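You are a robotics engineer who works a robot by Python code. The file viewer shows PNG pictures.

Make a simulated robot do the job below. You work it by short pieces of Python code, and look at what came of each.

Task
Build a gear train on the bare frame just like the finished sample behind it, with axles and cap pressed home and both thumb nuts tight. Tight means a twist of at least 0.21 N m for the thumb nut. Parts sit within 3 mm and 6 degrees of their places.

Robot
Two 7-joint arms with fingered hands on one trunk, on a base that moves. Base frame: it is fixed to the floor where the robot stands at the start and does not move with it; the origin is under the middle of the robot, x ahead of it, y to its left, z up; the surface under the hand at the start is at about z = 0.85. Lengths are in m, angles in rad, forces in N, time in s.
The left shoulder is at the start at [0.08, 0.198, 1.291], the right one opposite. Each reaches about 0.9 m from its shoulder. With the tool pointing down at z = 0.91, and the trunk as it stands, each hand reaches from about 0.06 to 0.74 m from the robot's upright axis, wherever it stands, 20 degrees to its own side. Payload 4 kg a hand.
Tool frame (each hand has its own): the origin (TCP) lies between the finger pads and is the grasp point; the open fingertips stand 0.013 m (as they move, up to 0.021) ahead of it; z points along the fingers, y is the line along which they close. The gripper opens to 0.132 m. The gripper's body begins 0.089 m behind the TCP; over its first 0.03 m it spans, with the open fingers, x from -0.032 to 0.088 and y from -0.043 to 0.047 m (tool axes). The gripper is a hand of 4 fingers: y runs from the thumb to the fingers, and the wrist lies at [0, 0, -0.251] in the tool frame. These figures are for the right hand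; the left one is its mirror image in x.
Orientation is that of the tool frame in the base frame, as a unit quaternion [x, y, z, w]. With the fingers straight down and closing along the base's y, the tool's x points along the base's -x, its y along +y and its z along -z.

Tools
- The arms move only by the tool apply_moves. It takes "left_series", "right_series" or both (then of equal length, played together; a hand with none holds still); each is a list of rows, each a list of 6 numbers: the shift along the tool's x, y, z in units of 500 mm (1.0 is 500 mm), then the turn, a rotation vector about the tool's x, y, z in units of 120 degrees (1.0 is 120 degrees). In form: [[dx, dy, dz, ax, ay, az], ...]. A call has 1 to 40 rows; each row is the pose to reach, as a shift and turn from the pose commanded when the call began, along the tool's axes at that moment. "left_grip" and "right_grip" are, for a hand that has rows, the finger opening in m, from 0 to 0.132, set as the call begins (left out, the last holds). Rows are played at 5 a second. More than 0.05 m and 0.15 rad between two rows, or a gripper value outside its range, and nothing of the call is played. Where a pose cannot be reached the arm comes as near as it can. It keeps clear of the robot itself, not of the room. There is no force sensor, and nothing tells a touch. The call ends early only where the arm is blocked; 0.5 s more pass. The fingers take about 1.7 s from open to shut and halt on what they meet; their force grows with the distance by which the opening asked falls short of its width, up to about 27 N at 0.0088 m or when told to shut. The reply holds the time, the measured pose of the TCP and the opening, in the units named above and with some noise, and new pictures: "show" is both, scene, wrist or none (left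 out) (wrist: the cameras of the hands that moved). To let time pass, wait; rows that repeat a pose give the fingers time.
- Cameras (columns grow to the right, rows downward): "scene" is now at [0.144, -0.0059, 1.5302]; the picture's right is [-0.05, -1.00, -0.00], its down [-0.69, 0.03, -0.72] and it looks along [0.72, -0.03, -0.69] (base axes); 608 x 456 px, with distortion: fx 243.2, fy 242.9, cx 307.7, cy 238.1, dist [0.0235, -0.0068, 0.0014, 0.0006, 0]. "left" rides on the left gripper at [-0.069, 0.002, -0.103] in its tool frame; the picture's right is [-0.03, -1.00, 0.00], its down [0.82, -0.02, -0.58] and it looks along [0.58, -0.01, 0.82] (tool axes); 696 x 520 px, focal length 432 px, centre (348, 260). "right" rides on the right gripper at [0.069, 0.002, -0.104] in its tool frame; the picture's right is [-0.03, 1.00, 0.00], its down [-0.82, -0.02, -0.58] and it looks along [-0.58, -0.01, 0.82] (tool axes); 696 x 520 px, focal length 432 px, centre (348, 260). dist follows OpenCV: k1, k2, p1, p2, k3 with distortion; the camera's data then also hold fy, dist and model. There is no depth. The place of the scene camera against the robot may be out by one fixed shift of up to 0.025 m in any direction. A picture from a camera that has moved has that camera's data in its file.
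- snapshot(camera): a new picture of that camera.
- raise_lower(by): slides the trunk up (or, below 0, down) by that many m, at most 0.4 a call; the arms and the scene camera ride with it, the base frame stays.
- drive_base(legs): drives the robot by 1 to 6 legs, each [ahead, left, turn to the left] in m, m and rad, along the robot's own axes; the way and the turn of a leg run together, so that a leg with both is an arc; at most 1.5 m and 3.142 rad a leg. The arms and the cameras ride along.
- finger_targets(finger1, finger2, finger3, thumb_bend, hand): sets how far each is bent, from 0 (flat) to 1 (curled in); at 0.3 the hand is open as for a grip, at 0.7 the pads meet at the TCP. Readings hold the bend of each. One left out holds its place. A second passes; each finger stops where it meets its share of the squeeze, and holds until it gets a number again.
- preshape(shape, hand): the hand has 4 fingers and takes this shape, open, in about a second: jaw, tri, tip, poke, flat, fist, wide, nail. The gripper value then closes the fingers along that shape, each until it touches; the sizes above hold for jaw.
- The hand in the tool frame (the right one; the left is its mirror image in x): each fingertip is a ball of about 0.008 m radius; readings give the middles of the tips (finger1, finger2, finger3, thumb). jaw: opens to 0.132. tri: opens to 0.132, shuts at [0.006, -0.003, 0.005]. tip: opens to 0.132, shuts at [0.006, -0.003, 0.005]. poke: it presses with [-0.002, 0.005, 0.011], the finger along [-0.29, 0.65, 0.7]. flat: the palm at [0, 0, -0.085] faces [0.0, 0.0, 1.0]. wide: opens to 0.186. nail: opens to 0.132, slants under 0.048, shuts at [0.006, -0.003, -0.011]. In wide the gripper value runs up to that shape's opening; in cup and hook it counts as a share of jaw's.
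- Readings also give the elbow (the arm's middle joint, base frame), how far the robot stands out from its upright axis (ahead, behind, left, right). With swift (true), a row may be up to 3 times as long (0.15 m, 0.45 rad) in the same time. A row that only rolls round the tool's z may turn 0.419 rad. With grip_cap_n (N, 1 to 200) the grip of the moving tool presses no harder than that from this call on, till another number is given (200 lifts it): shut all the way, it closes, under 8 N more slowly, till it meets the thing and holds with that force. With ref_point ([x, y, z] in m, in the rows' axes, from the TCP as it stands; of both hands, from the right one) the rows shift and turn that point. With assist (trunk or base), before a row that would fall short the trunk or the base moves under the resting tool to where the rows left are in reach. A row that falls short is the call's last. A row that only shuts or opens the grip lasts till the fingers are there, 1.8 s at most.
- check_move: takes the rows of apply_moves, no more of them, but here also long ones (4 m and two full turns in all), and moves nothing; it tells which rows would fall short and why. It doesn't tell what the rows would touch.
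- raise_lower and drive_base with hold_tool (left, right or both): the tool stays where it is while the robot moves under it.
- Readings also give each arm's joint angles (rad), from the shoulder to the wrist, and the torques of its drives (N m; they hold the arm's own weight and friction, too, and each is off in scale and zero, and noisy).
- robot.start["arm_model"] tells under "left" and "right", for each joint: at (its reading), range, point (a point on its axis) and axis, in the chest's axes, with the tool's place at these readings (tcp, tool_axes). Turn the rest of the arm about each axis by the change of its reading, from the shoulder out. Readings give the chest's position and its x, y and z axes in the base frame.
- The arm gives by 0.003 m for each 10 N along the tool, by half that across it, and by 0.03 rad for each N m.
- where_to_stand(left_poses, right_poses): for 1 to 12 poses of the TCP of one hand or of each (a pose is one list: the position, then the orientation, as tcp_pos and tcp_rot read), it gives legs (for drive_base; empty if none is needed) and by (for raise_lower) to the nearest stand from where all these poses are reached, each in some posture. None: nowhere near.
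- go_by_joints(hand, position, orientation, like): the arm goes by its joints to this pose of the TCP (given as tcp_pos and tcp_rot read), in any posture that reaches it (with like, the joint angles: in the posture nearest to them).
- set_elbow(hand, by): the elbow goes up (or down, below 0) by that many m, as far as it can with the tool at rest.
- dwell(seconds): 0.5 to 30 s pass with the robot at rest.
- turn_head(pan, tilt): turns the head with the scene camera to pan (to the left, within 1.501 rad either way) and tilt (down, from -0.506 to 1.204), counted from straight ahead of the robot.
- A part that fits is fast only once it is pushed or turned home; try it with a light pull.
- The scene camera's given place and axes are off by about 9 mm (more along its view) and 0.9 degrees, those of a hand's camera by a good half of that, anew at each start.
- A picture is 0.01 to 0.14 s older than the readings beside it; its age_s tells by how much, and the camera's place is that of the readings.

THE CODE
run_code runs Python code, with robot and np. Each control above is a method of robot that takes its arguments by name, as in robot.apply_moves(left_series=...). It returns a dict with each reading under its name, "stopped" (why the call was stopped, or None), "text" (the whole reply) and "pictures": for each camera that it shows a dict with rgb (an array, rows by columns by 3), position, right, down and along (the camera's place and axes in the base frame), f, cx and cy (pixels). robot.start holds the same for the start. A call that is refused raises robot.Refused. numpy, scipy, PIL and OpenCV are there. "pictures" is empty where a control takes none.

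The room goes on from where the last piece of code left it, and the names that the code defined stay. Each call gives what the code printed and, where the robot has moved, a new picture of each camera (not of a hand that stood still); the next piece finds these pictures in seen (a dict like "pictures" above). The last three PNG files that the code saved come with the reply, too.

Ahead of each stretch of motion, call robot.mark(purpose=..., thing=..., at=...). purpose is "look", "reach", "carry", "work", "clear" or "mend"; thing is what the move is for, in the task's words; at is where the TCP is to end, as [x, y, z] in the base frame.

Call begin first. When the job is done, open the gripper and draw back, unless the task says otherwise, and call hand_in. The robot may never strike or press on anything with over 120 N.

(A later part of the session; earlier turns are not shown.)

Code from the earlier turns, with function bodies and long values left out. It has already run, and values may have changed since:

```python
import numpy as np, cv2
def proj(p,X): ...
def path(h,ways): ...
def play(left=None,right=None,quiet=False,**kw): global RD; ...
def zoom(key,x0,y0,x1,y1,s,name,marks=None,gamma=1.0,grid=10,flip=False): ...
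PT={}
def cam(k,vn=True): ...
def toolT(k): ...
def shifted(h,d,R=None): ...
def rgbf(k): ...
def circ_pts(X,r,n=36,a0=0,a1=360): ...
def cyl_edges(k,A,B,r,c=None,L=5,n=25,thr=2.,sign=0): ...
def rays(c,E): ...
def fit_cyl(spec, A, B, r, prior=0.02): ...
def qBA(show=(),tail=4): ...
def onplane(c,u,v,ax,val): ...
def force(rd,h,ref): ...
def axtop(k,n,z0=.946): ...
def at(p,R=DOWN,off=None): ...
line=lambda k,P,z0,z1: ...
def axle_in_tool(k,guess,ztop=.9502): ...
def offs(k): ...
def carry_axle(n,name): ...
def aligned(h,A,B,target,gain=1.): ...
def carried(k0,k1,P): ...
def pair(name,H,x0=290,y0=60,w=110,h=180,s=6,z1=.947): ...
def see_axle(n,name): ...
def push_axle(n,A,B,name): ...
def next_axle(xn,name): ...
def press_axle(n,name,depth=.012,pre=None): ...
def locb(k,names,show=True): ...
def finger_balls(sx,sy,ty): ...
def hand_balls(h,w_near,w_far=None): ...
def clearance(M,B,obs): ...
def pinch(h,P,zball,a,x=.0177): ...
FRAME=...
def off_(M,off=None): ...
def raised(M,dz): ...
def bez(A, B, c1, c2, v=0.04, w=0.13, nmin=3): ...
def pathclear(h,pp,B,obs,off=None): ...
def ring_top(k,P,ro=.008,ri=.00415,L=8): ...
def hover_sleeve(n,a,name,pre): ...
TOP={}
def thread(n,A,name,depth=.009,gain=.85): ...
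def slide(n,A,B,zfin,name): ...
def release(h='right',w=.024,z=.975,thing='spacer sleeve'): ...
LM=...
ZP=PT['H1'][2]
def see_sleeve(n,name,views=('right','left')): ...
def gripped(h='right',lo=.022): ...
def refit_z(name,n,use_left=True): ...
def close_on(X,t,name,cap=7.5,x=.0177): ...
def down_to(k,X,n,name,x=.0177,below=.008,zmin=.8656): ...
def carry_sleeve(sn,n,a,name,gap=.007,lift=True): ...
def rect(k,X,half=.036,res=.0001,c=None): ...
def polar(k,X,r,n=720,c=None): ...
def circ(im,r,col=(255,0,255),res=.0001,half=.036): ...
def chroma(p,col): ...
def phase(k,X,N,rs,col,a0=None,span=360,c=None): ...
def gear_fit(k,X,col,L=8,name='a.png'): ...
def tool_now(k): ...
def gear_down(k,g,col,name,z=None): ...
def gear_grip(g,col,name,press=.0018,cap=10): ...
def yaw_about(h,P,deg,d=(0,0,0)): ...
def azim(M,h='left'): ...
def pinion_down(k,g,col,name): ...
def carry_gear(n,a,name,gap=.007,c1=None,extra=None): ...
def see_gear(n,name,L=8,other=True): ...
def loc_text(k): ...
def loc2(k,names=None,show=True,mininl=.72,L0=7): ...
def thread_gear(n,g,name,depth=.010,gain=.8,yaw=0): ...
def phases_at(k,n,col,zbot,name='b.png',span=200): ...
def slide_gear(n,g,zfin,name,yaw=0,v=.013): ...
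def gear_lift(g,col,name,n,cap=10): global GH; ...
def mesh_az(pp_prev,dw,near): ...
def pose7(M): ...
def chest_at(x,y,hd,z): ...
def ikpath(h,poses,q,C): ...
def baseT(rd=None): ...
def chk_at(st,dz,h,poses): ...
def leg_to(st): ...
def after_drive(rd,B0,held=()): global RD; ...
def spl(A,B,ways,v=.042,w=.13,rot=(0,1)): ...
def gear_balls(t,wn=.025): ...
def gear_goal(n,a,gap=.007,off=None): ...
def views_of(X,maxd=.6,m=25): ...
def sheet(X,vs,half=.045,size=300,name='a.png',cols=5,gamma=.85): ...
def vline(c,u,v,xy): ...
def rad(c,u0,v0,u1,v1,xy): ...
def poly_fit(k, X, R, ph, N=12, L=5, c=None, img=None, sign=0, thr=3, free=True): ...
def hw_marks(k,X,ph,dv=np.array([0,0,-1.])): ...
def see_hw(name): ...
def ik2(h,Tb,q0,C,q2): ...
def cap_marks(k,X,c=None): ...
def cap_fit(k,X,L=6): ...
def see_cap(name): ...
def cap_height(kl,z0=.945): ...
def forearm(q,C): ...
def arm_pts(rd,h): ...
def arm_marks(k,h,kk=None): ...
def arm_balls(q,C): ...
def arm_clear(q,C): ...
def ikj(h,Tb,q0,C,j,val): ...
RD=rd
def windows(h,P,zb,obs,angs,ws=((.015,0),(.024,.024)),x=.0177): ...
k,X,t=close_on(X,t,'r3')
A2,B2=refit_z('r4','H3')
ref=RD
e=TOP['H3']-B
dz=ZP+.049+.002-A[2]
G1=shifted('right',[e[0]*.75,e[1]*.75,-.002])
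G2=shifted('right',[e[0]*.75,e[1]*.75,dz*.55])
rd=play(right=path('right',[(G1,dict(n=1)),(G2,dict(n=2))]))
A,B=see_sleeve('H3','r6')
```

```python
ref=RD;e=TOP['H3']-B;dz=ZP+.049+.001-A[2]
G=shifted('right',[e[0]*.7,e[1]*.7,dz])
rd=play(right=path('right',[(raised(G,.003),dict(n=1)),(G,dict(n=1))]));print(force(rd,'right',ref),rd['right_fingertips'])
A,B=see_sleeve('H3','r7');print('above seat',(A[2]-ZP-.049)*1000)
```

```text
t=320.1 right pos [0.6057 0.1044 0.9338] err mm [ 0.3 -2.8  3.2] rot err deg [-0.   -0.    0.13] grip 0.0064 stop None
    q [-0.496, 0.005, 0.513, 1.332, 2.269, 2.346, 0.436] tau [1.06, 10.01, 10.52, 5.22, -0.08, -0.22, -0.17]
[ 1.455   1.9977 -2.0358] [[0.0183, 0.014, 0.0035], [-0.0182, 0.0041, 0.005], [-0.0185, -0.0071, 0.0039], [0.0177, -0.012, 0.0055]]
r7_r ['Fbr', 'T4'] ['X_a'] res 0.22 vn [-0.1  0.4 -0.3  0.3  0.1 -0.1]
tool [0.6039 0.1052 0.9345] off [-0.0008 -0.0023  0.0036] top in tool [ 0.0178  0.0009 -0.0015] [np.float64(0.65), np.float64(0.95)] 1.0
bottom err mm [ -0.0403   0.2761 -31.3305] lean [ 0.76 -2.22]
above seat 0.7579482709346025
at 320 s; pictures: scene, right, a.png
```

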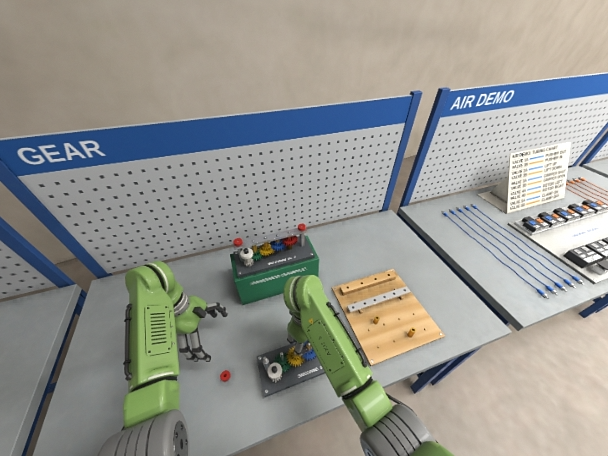

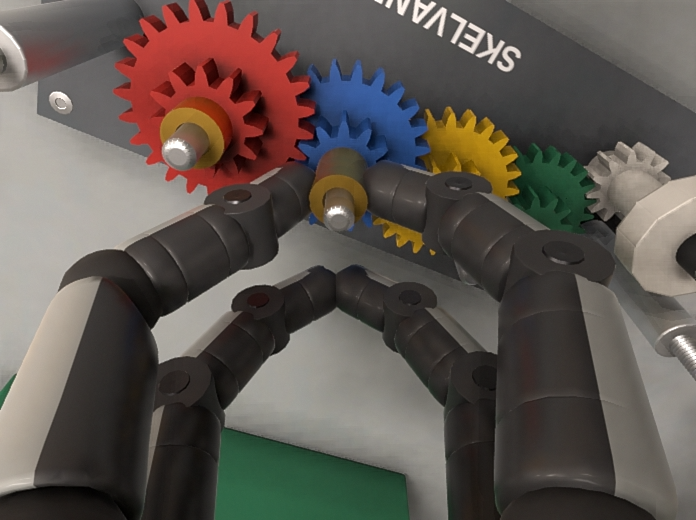

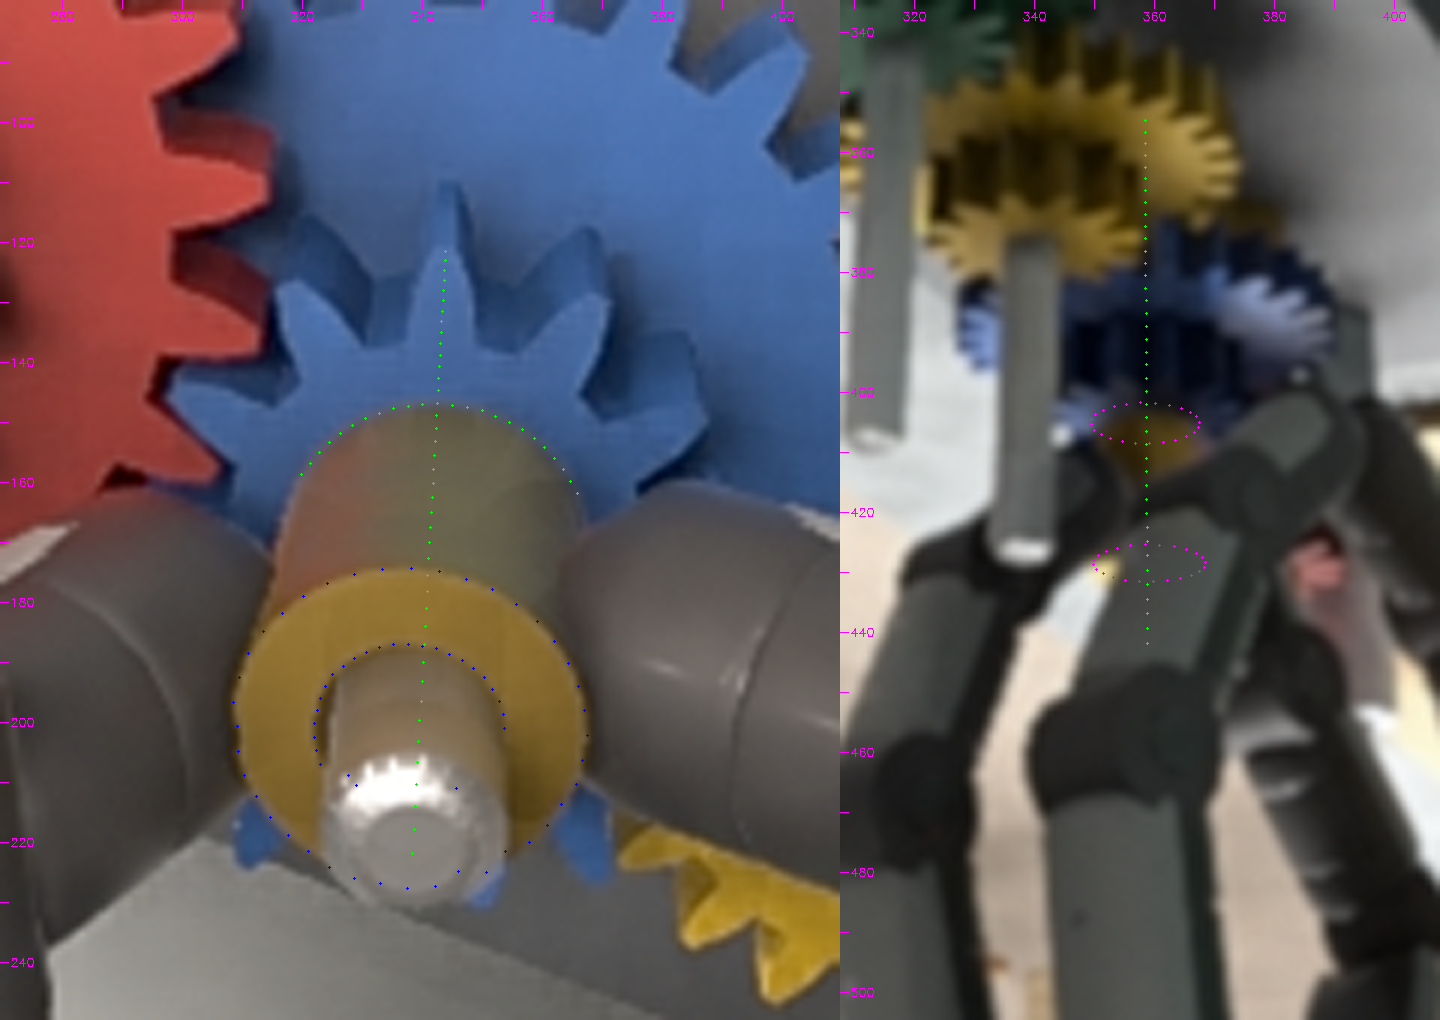

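```python
FRAME['u3']=(PT['H3'][0],PT['H3'][1],.008,.9352)
release('right',.024,.972)
k,X,t=hover_sleeve('Sg',18,'s1',None)
kl='s1_l';loc2(kl,[m for m in LM if m[0] in 'HF'],show=False,mininl=.6);cl=cam(kl)
zoom(kl,320,370,430,490,8,'b.png',marks=[(proj(cl,circ_pts(np.r_[PT['H3'][:2],z],.008,24)),(255,0,255)) for z in(.9152,.9352)])
```

```text
path clearance (0.0060999999999999995, 'PRst', 3)
t=324.5 right pos [ 0.6505 -0.1518  0.9144] err mm [-0.4 -1.4  4. ] rot err deg [ 0.11  0.02 -0.05] grip 0.0302 stop None
    q [0.087, 0.23, 0.4, 1.098, 2.402, 2.142, 0.199] tau [-0.2, 11.94, 11.49, 5.22, -0.13, -0.2, -0.16]
Sg at [ 0.6306 -0.1562  0.8884] [np.float64(1.0), np.float64(0.98)] in tool [0.0183 0.0018 0.0256] off [-0.0016 -0.0016  0.0038]
at 324 s; pictures: scene, right, a.png, b.png
```

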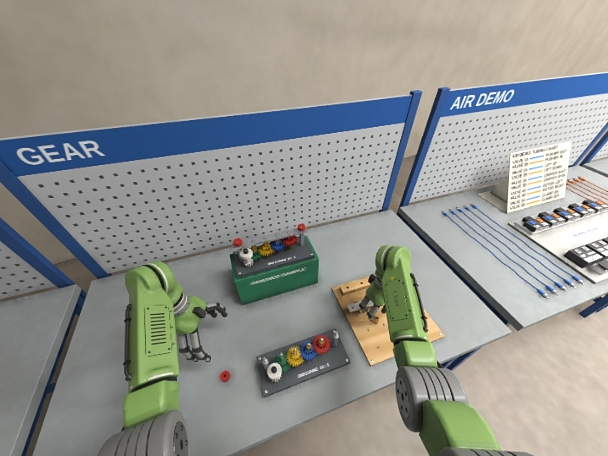

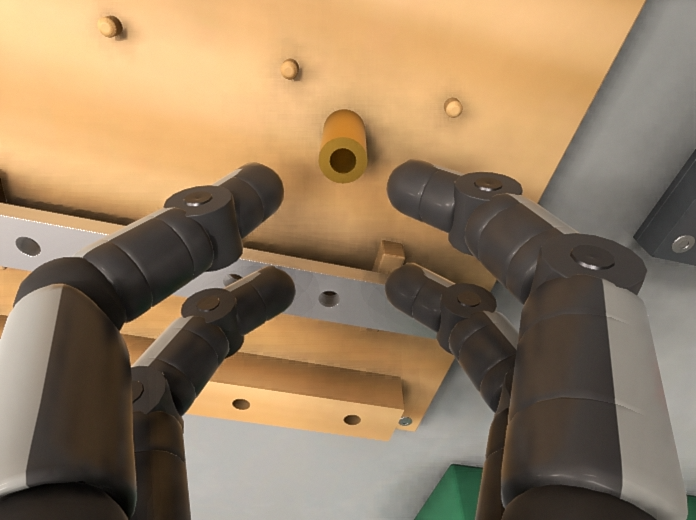

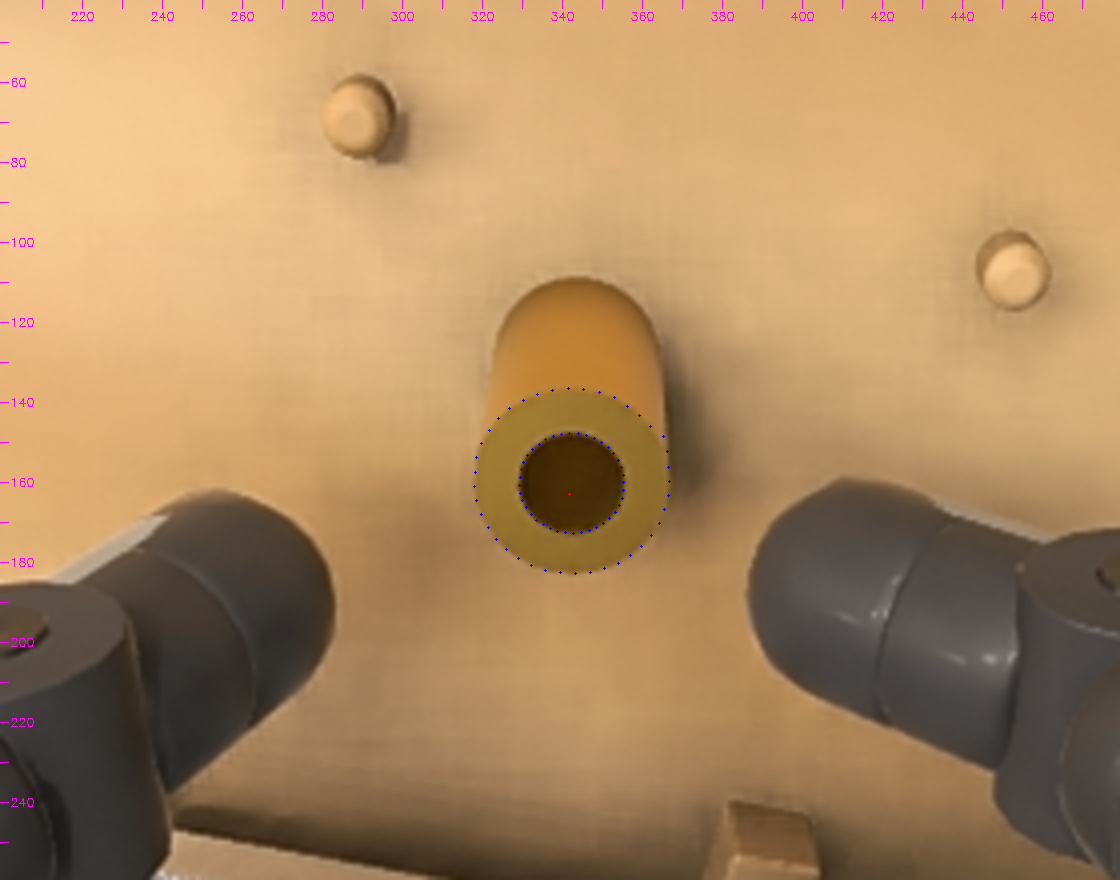

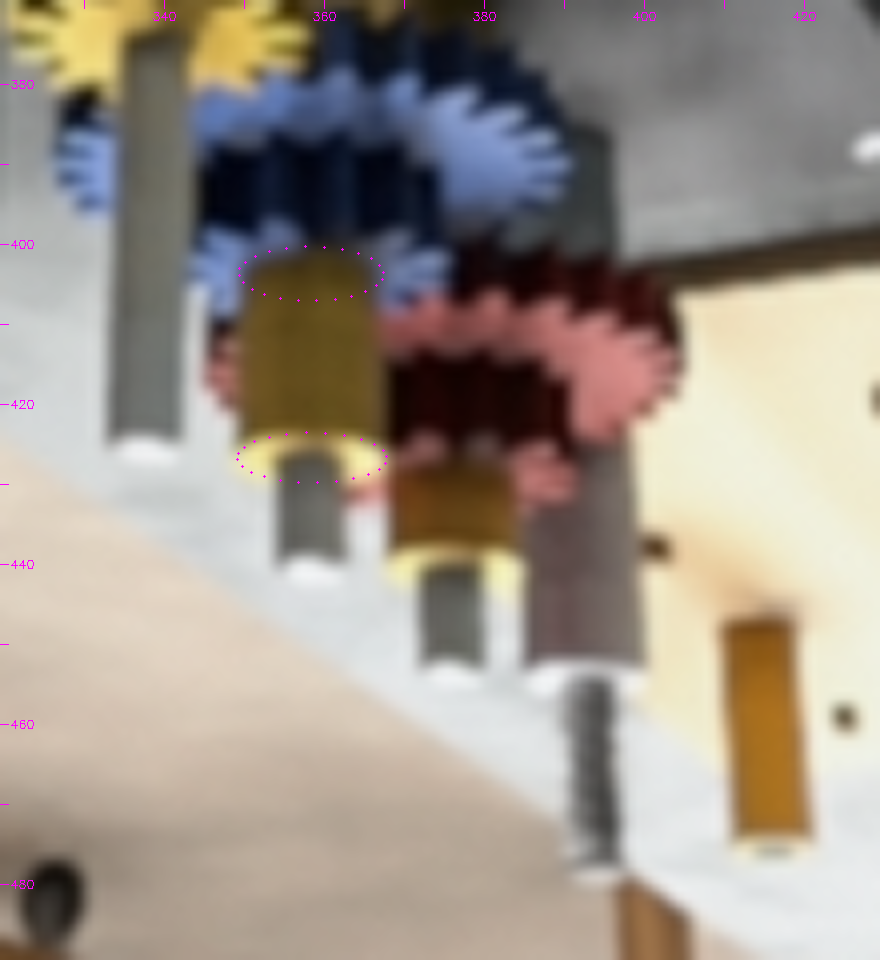

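```python
k,X,t=down_to(k,X,'Sg','s2',below=.006)
if abs(t[0]-.0177)<.0025 and abs(t[1])<.0025:
    k,X,t=close_on(X,t,'s3');print(toolT(k)[:3,3])
```

```text
move [-0.0011  0.0015 -0.0268]
t=325.5 right pos [ 0.6495 -0.1517  0.8868] err mm [-0.3 -2.8  3.2] rot err deg [ 0.11  0.02 -0.17] grip 0.0302 stop None
    q [0.084, 0.253, 0.333, 1.068, 2.464, 2.03, 0.264] tau [0.95, 12.17, 11.71, 5.37, -0.07, -0.16, -0.15]
F [ 1.4393  1.7    -1.7778]
Sg at [ 0.6312 -0.1569  0.8884] [np.float64(1.0), np.float64(0.95)] in tool [ 0.0186  0.0005 -0.0013] tool [ 0.649  -0.1516  0.8871]
t=327.4 right pos [ 0.6493 -0.1518  0.887 ] err mm [-0.5 -2.9  3.4] rot err deg [-0.   -0.   -0.17] grip 0.0088 stop None
    q [0.084, 0.251, 0.335, 1.07, 2.464, 2.03, 0.264] tau [0.41, 12.97, 11.25, 4.95, -0.11, -0.19, -0.17]
[[0.0179, 0.0149, 0.0054], [-0.0175, 0.005, 0.0041], [-0.0178, -0.0083, 0.0049], [0.0187, -0.0137, 0.0046]]
held [ 0.6313 -0.1566  0.8884] [np.float64(1.0), np.float64(1.0)] in tool [ 0.0181  0.0007 -0.0012]
[ 0.6488 -0.1517  0.8872]
at 327 s; pictures: scene, right, b.png, c.png
```

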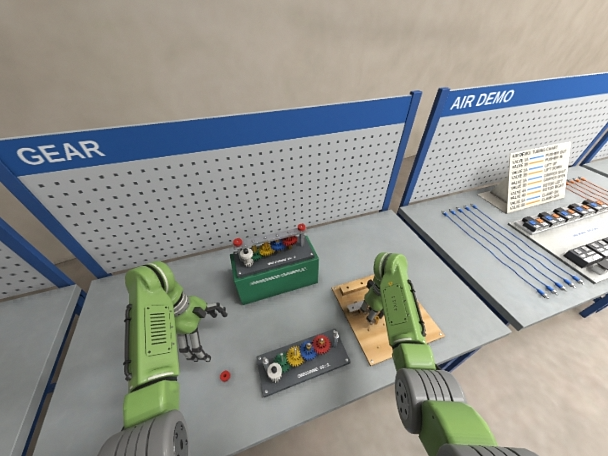

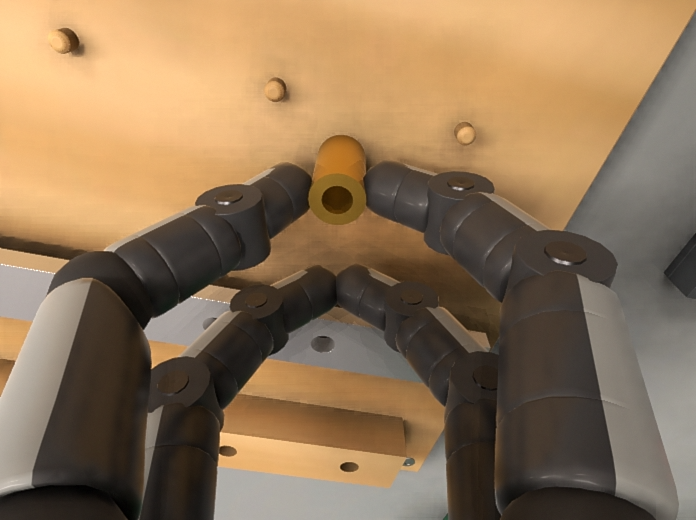

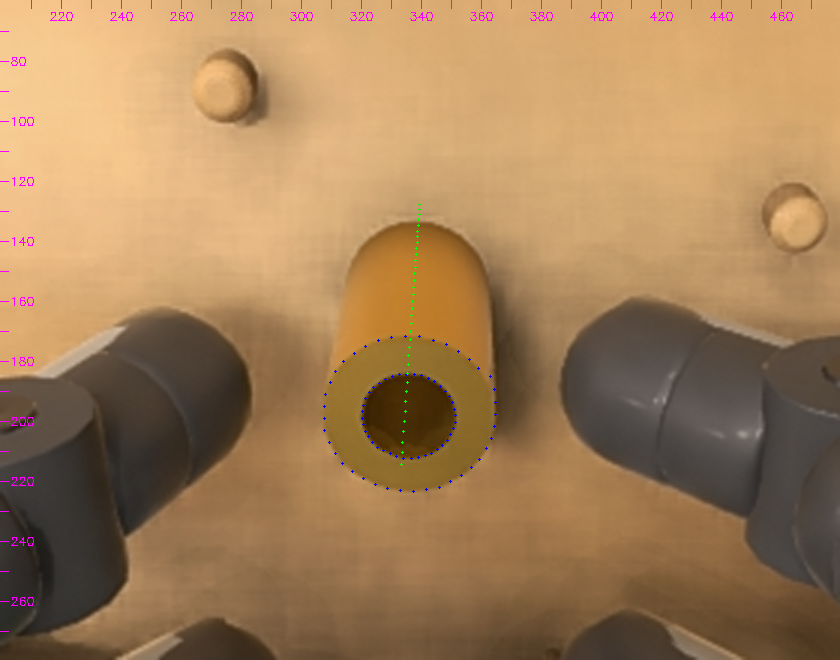

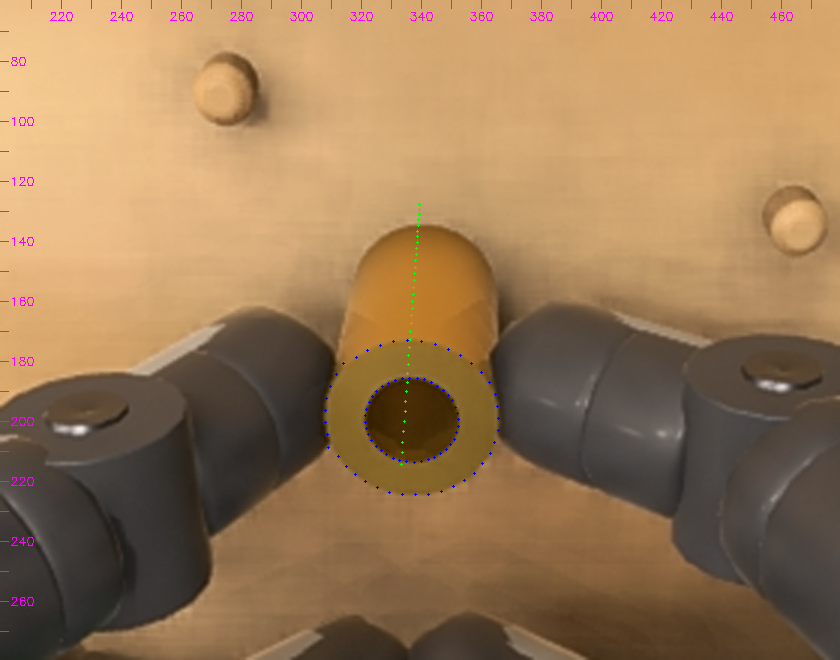

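```python
HELD=dict(t=t,L=.030)
OFF=np.array([-.0026,-.0003,.003])
A,B=carry_sleeve('Sg','H2',30,'s4')
A2,B2=refit_z('s4','H2')
```

```text
path clearance (0.0171, 'H2', 8)
t=330.5 right pos [0.6045 0.1469 0.9819] err mm [ 0.7 -0.2  1.8] rot err deg [-0.05 -0.25 -0.2 ] grip 0.0075 stop None
    q [-0.59, 0.037, 0.593, 1.339, 2.091, 2.58, 0.36] tau [0.7, 10.26, 11.34, 5.29, 0.03, -0.14, -0.17]
[[0.0184, 0.0143, 0.0031], [-0.0183, 0.0048, 0.0049], [-0.0182, -0.0076, 0.0046], [0.0183, -0.0119, 0.0054]]
s4_r ['Ffl', 'Fbr', 'T3', 'T4'] [] res 0.31 vn [-0.4  0.   0.2 -0.4  0.6 -0.5]
tool [0.6026 0.1462 0.9834] off [-0.0005 -0.0007  0.0027] top in tool [ 0.0179  0.0007 -0.0012] [np.float64(1.0), np.float64(0.92)] 0.9166666666666666
bottom err mm [ 1.317  -0.1062  7.2717] lean [ 0.41 -0.88]
slip mm: by x -0.4 by side view 0.3 t [ 0.0179  0.0007 -0.0013] bottom err mm [ 1.2916 -0.1175  7.339 ] lean [ 0.39 -0.89]
at 330 s; pictures: scene, right, a.png
```

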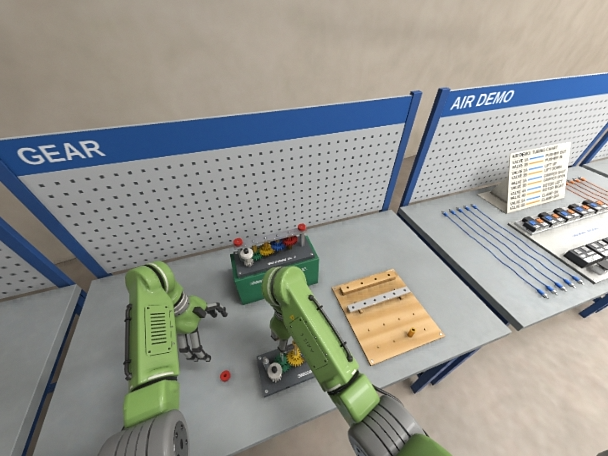

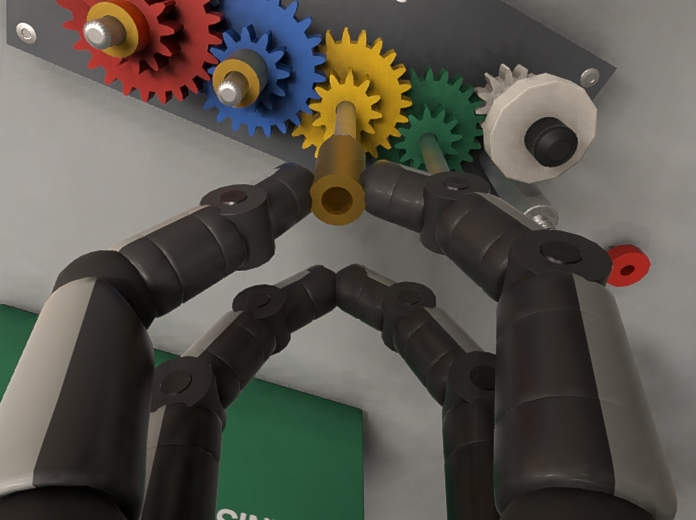

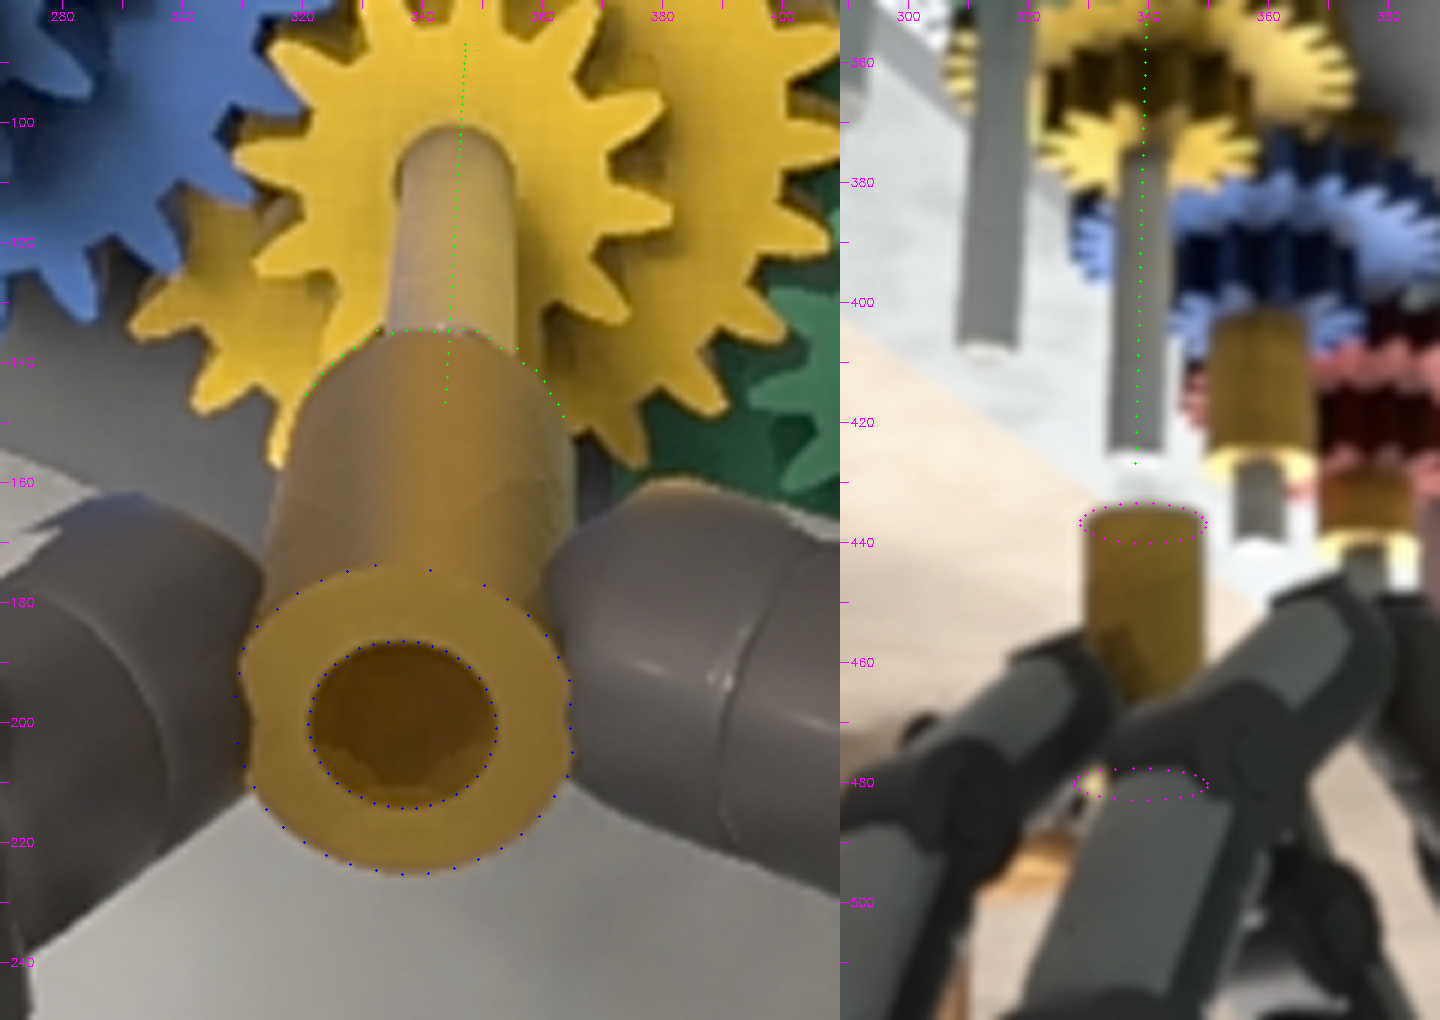

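```python
A,B,F=thread('H2',A2+[0,-.0005,0],'s5',gain=.8)
```

```text
t=331.7 right pos [0.6024 0.1464 0.967 ] err mm [-0.4 -1.2  3.2] rot err deg [-0.11 -0.03 -0.2 ] grip 0.0075 stop None
    q [-0.59, 0.049, 0.532, 1.354, 2.15, 2.506, 0.419] tau [0.5, 11.08, 11.15, 4.95, -0.07, -0.15, -0.15]
F [-3.0276 -2.6615  2.953 ] [[0.0184, 0.0143, 0.0031], [-0.0183, 0.0048, 0.0049], [-0.0182, -0.0076, 0.0046], [0.0183, -0.0119, 0.0054]]
s5_r ['Ffl', 'T3', 'T4'] [] res 0.27 vn [ 0.4 -0.7  0.2  0.3  0.3  0.1]
tool [0.6015 0.1461 0.9672] off [-0.0009 -0.0014  0.0033] top in tool [ 0.0179  0.0007 -0.0013] [np.float64(1.0), np.float64(0.92)] 0.9583333333333334
bottom err mm [ 0.0548 -0.305  -8.8758] lean [ 0.79 -0.75]
at 332 s; pictures: scene, right, a.png
```

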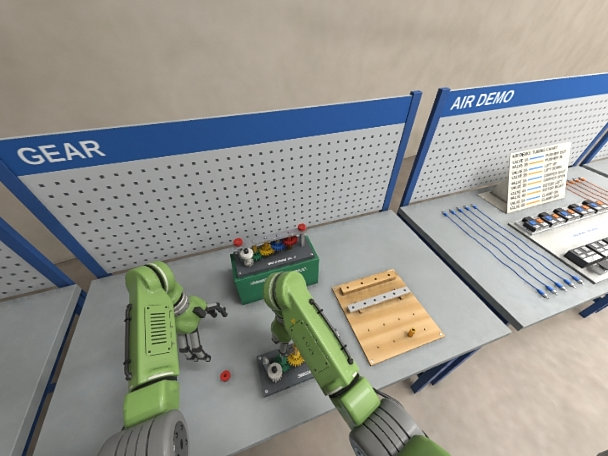

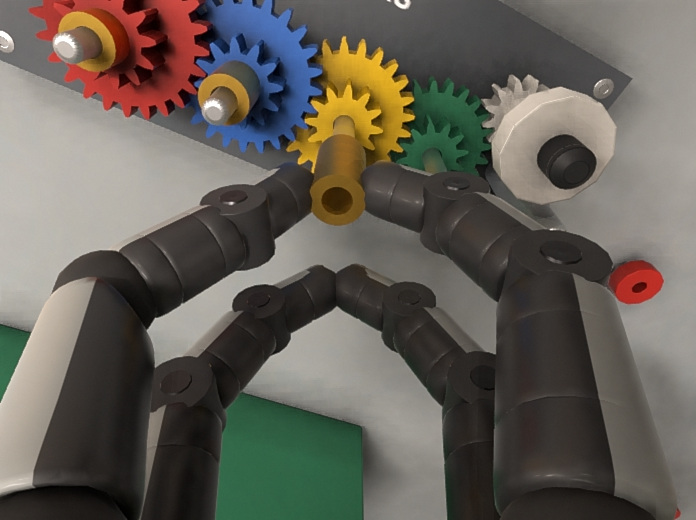

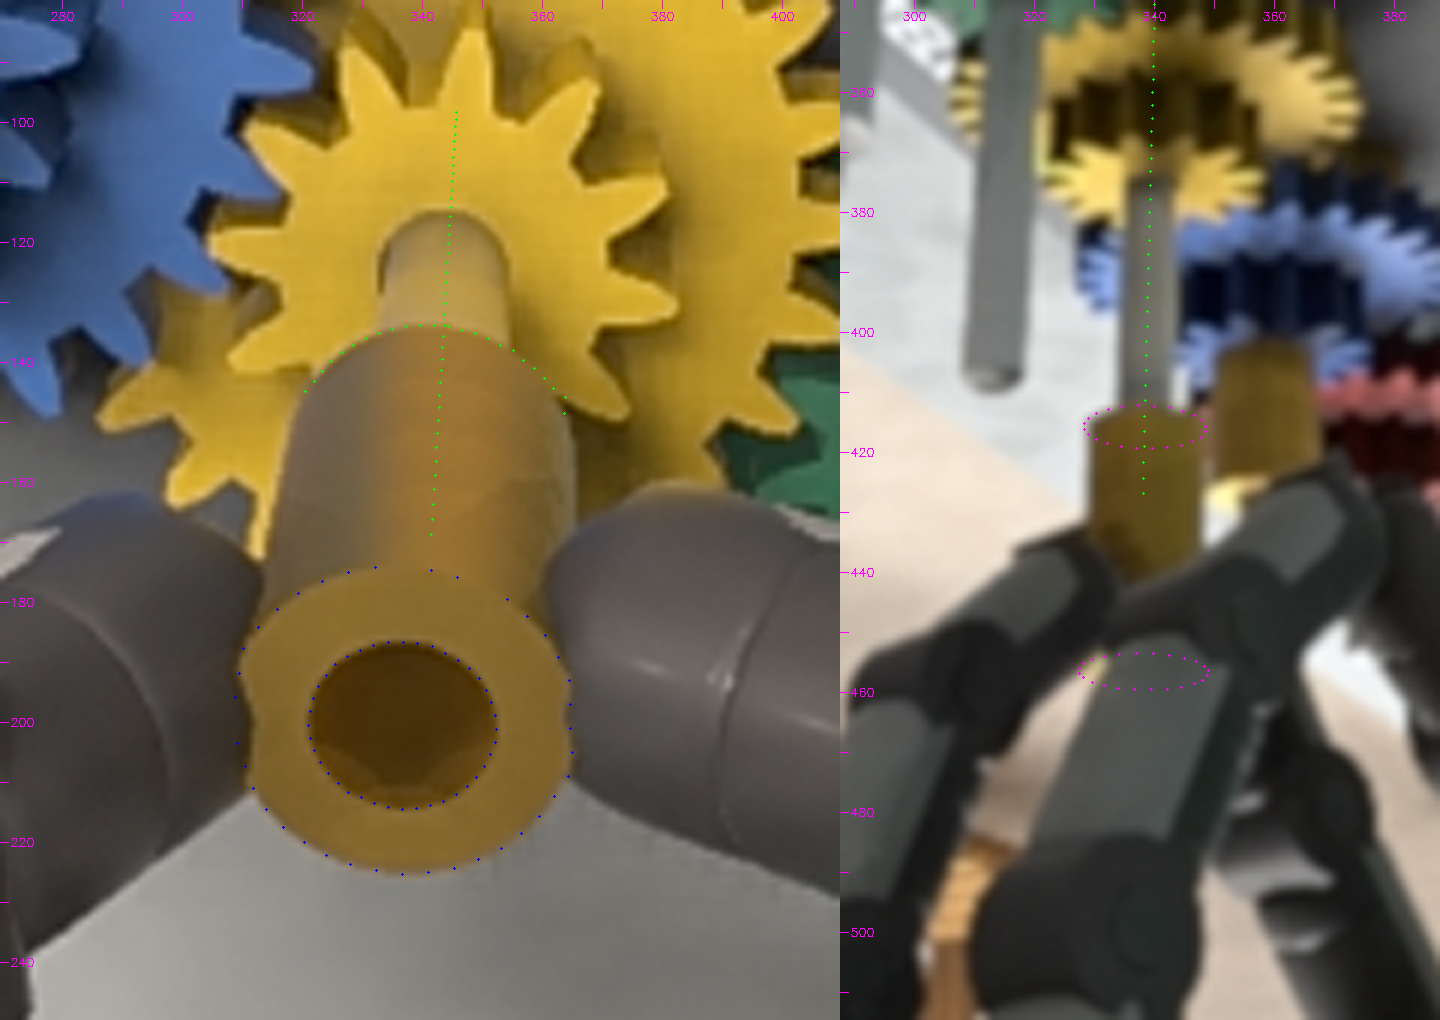

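```python
A,B,F=slide('H2',A,B+[0,-.0006,0],ZP+.039,'s6')
```

```text
t=332.9 right pos [0.6026 0.1475 0.9345] err mm [ 0.1 -1.1  2.8] rot err deg [-0.19 -0.17 -0.23] grip 0.0073 stop None
    q [-0.592, 0.077, 0.426, 1.354, 2.258, 2.356, 0.531] tau [0.43, 10.6, 10.9, 5.43, 0.0, -0.16, -0.15]
F [ 1.5806  1.0472 -1.3623] [[0.0184, 0.0143, 0.0031], [-0.0183, 0.0048, 0.0049], [-0.0182, -0.0076, 0.0046], [0.0183, -0.0119, 0.0054]]
s6_r ['Ffl', 'T3'] [] res 0.13 vn [-1.2  0.4 -0.4 -0.1 -0.4 -0.1]
tool [0.6012 0.1462 0.935 ] off [-0.0008 -0.0018  0.003 ] top in tool [ 0.018   0.0007 -0.0013] [np.float64(0.6), np.float64(0.88)] 1.0
bottom err mm [ -0.1159  -0.1592 -41.0924] lean [ 0.29 -0.8 ]
bottom above seat mm 0.9960845419636488
at 333 s; pictures: scene, right, a.png
```

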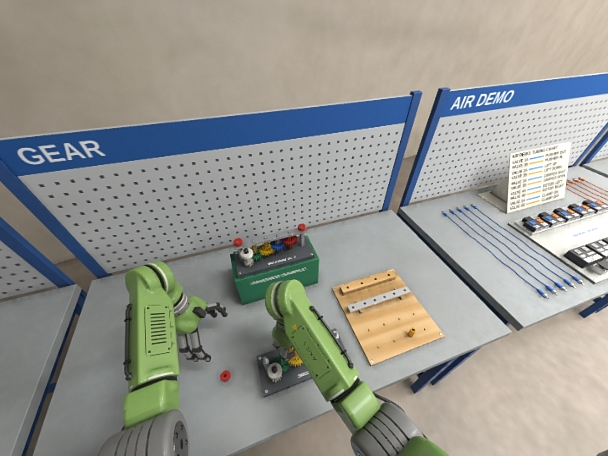

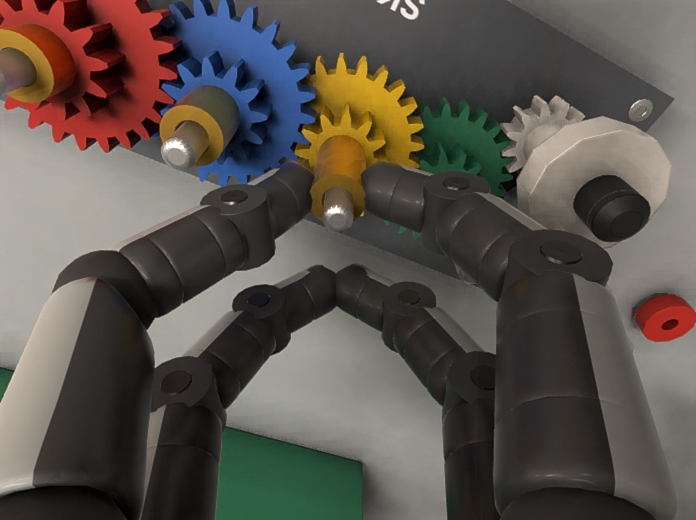

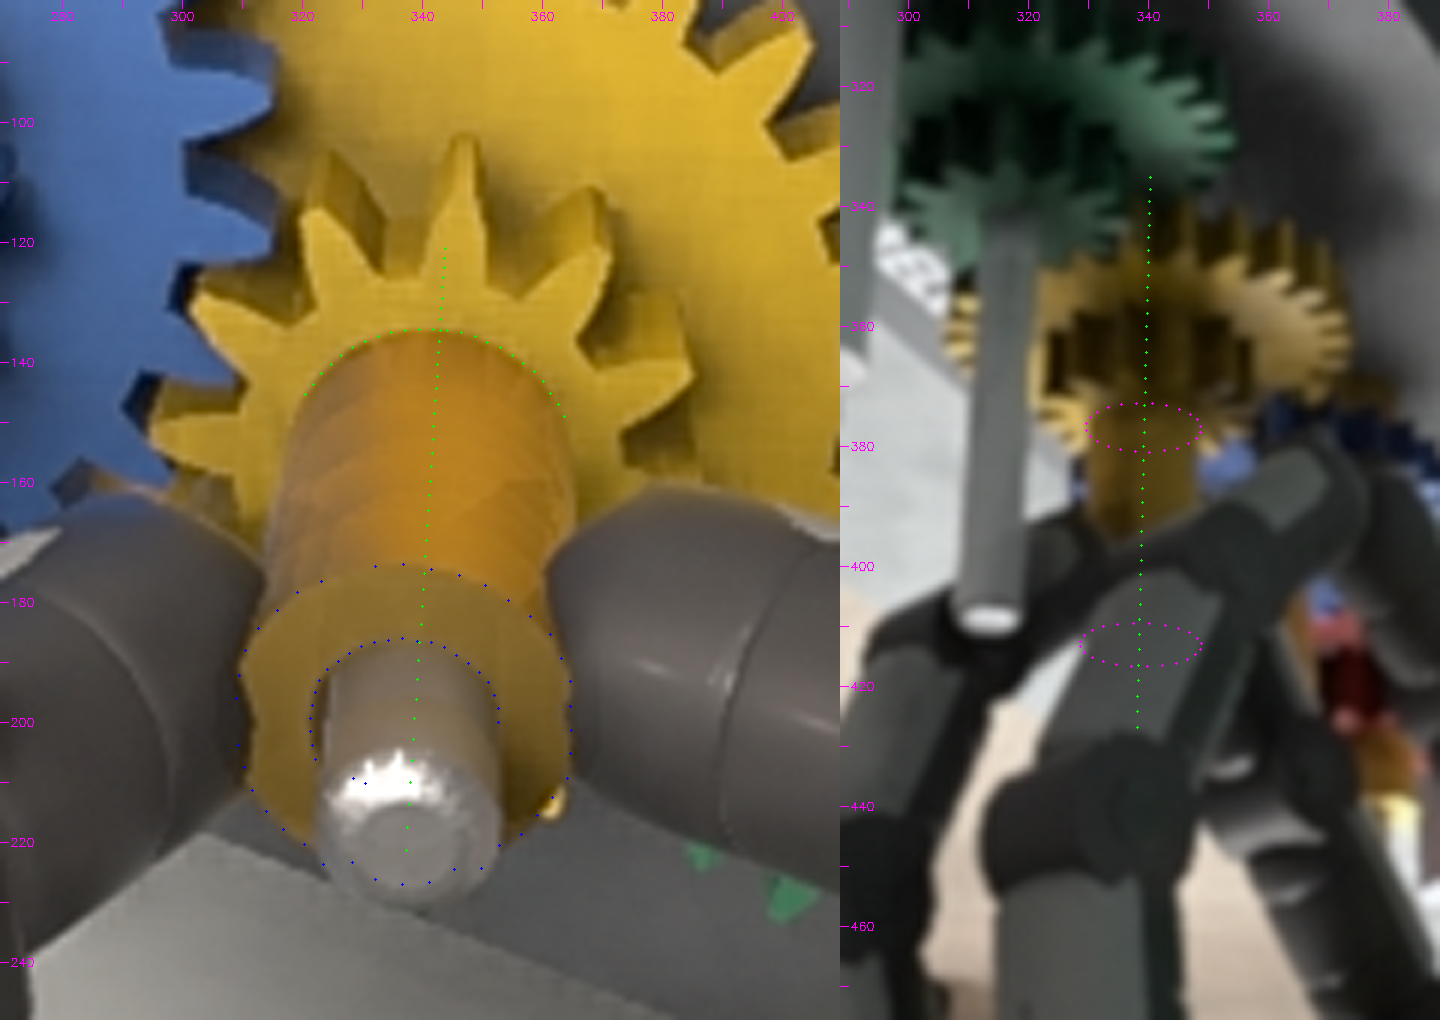

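```python
FRAME['u2']=(PT['H2'][0],PT['H2'][1],.008,.9352)
obs={k_:v for k_,v in FRAME.items() if k_ not in('H1','s1')}
print(windows('right',PT['H1'],.930,obs,range(-30,-10,2)))
release('right',.024,.974)
k,X,t=hover_sleeve('Sd',-21,'t1',None)
kl='t1_l';loc2(kl,[m for m in LM if m[0] in 'HF'],show=False,mininl=.6);cl=cam(kl)
zoom(kl,300,350,410,470,8,'b.png',marks=[(proj(cl,circ_pts(np.r_[PT['H2'][:2],z],.008,24)),(255,0,255)) for z in(.9052,.9352)])
```

```text
[(-30, 3.6, -0.7, 'u2'), (-28, 4.9, 0.6, 'u2'), (-26, 6.2, 1.9, 'u2'), (-24, 7.1, 3.1, 'u2'), (-22, 6.2, 4.4, 'u2'), (-20, 5.2, 3.7, 'u2'), (-18, 4.3, 2.8, 'H2'), (-16, 3.3, 1.7, 'H2'), (-14, 2.4, 0.5, 'H2'), (-12, 1.6, -0.6, 'H2')]
path clearance (0.0105, 'PRst', 4)
t=338.5 right pos [ 0.5762 -0.252   0.9243] err mm [-2.4 -1.9  3.6] rot err deg [-0.25 -0.07  0.02] grip 0.0299 stop None
    q [0.349, 0.168, 0.358, 1.281, 2.321, 2.269, 0.538] tau [0.46, 11.33, 11.15, 5.05, -0.08, -0.08, -0.19]
Sd at [ 0.5602 -0.2433  0.8987] [np.float64(1.0), np.float64(1.0)] in tool [0.0176 0.0013 0.0257] off [-0.0025 -0.0011  0.0037]
at 339 s; pictures: scene, right, a.png, b.png
```

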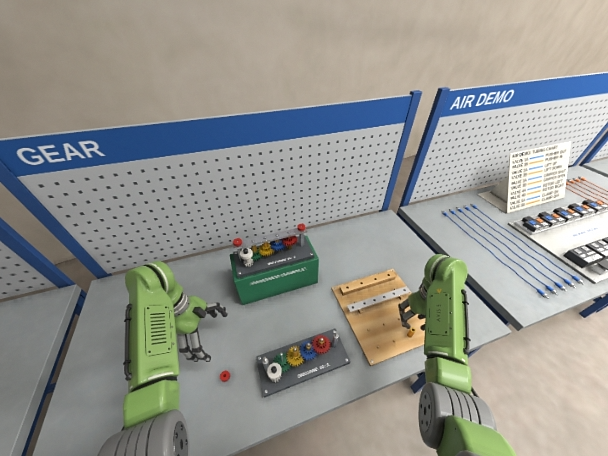

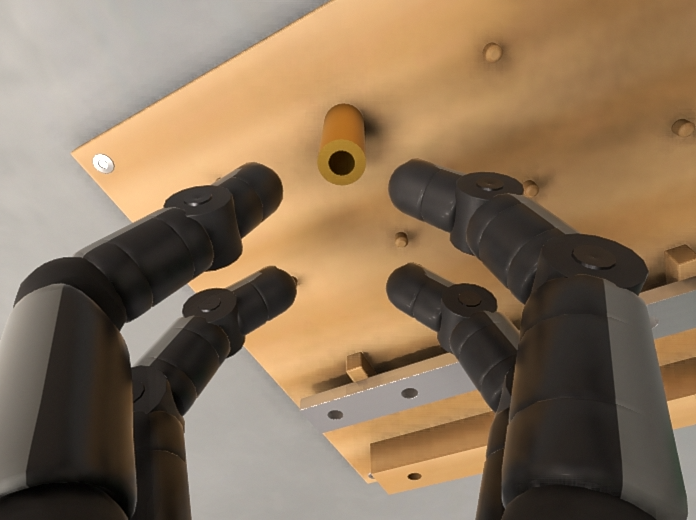

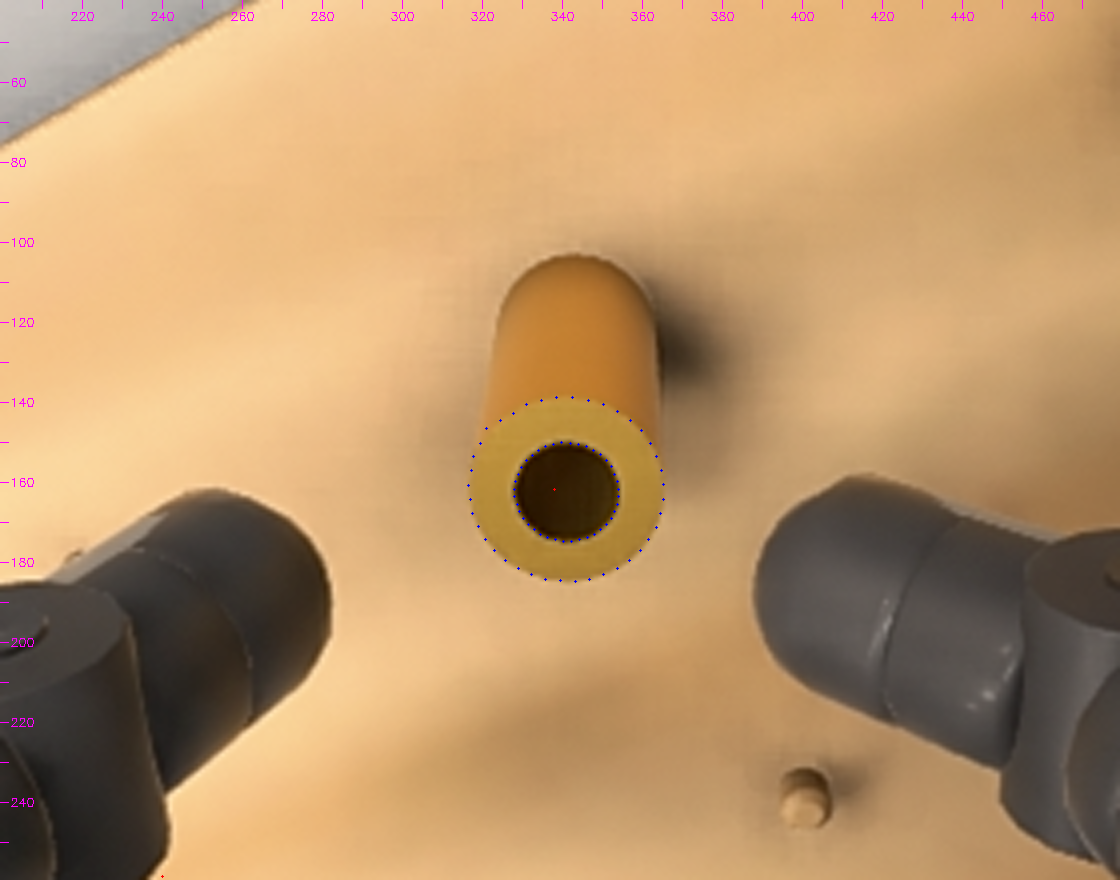

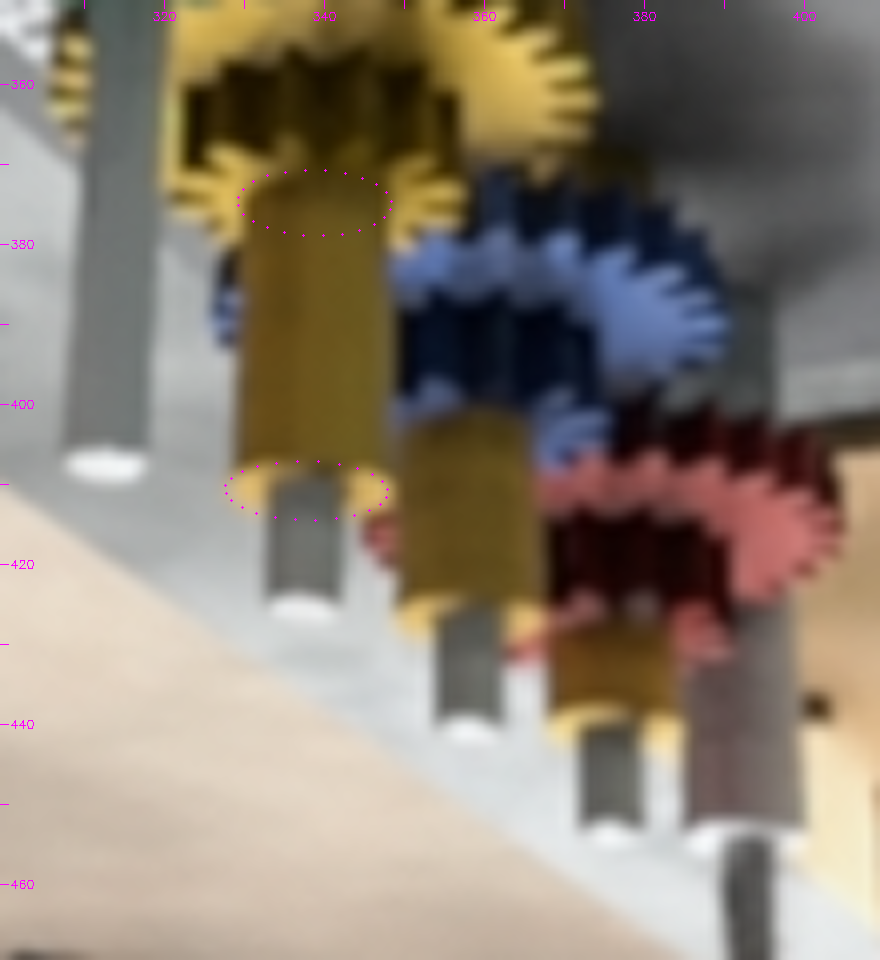

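```python
k,X,t=down_to(k,X,'Sd','t2',below=.006)
if abs(t[0]-.0177)<.0025 and abs(t[1])<.0025:
    k,X,t=close_on(X,t,'t3');print(toolT(k)[:3,3])
```

```text
move [ 0.0006  0.0011 -0.0266]
t=339.7 right pos [ 0.5783 -0.2513  0.8971] err mm [-0.9 -2.3  3. ] rot err deg [-0.11  0.02  0.02] grip 0.0299 stop None
    q [0.346, 0.199, 0.29, 1.244, 2.396, 2.145, 0.616] tau [1.01, 11.24, 10.55, 5.13, 0.03, -0.2, -0.2]
F [-0.0689  0.8776  0.9188]
Sd at [ 0.5586 -0.2436  0.8987] [np.float64(1.0), np.float64(0.98)] in tool [ 0.0197 -0.0002 -0.002 ] tool [ 0.5771 -0.2504  0.8967]
t=342.3 right pos [ 0.576  -0.2504  0.8978] err mm [-1.3 -2.   3.7] rot err deg [-0.11  0.02  0.02] grip 0.0054 stop None
    q [0.346, 0.188, 0.293, 1.253, 2.393, 2.15, 0.613] tau [0.49, 11.69, 10.73, 5.29, 0.02, -0.08, -0.12]
[[0.0179, 0.0168, 0.0054], [-0.0179, 0.0036, 0.0052], [-0.018, -0.0072, 0.005], [0.0174, -0.01, 0.0057]]
held [ 0.5601 -0.2439  0.8987] [np.float64(0.55)] in tool [ 0.0162 -0.0005 -0.0006]
[ 0.5754 -0.2492  0.8981]
at 342 s; pictures: scene, right, b.png, c.png
```

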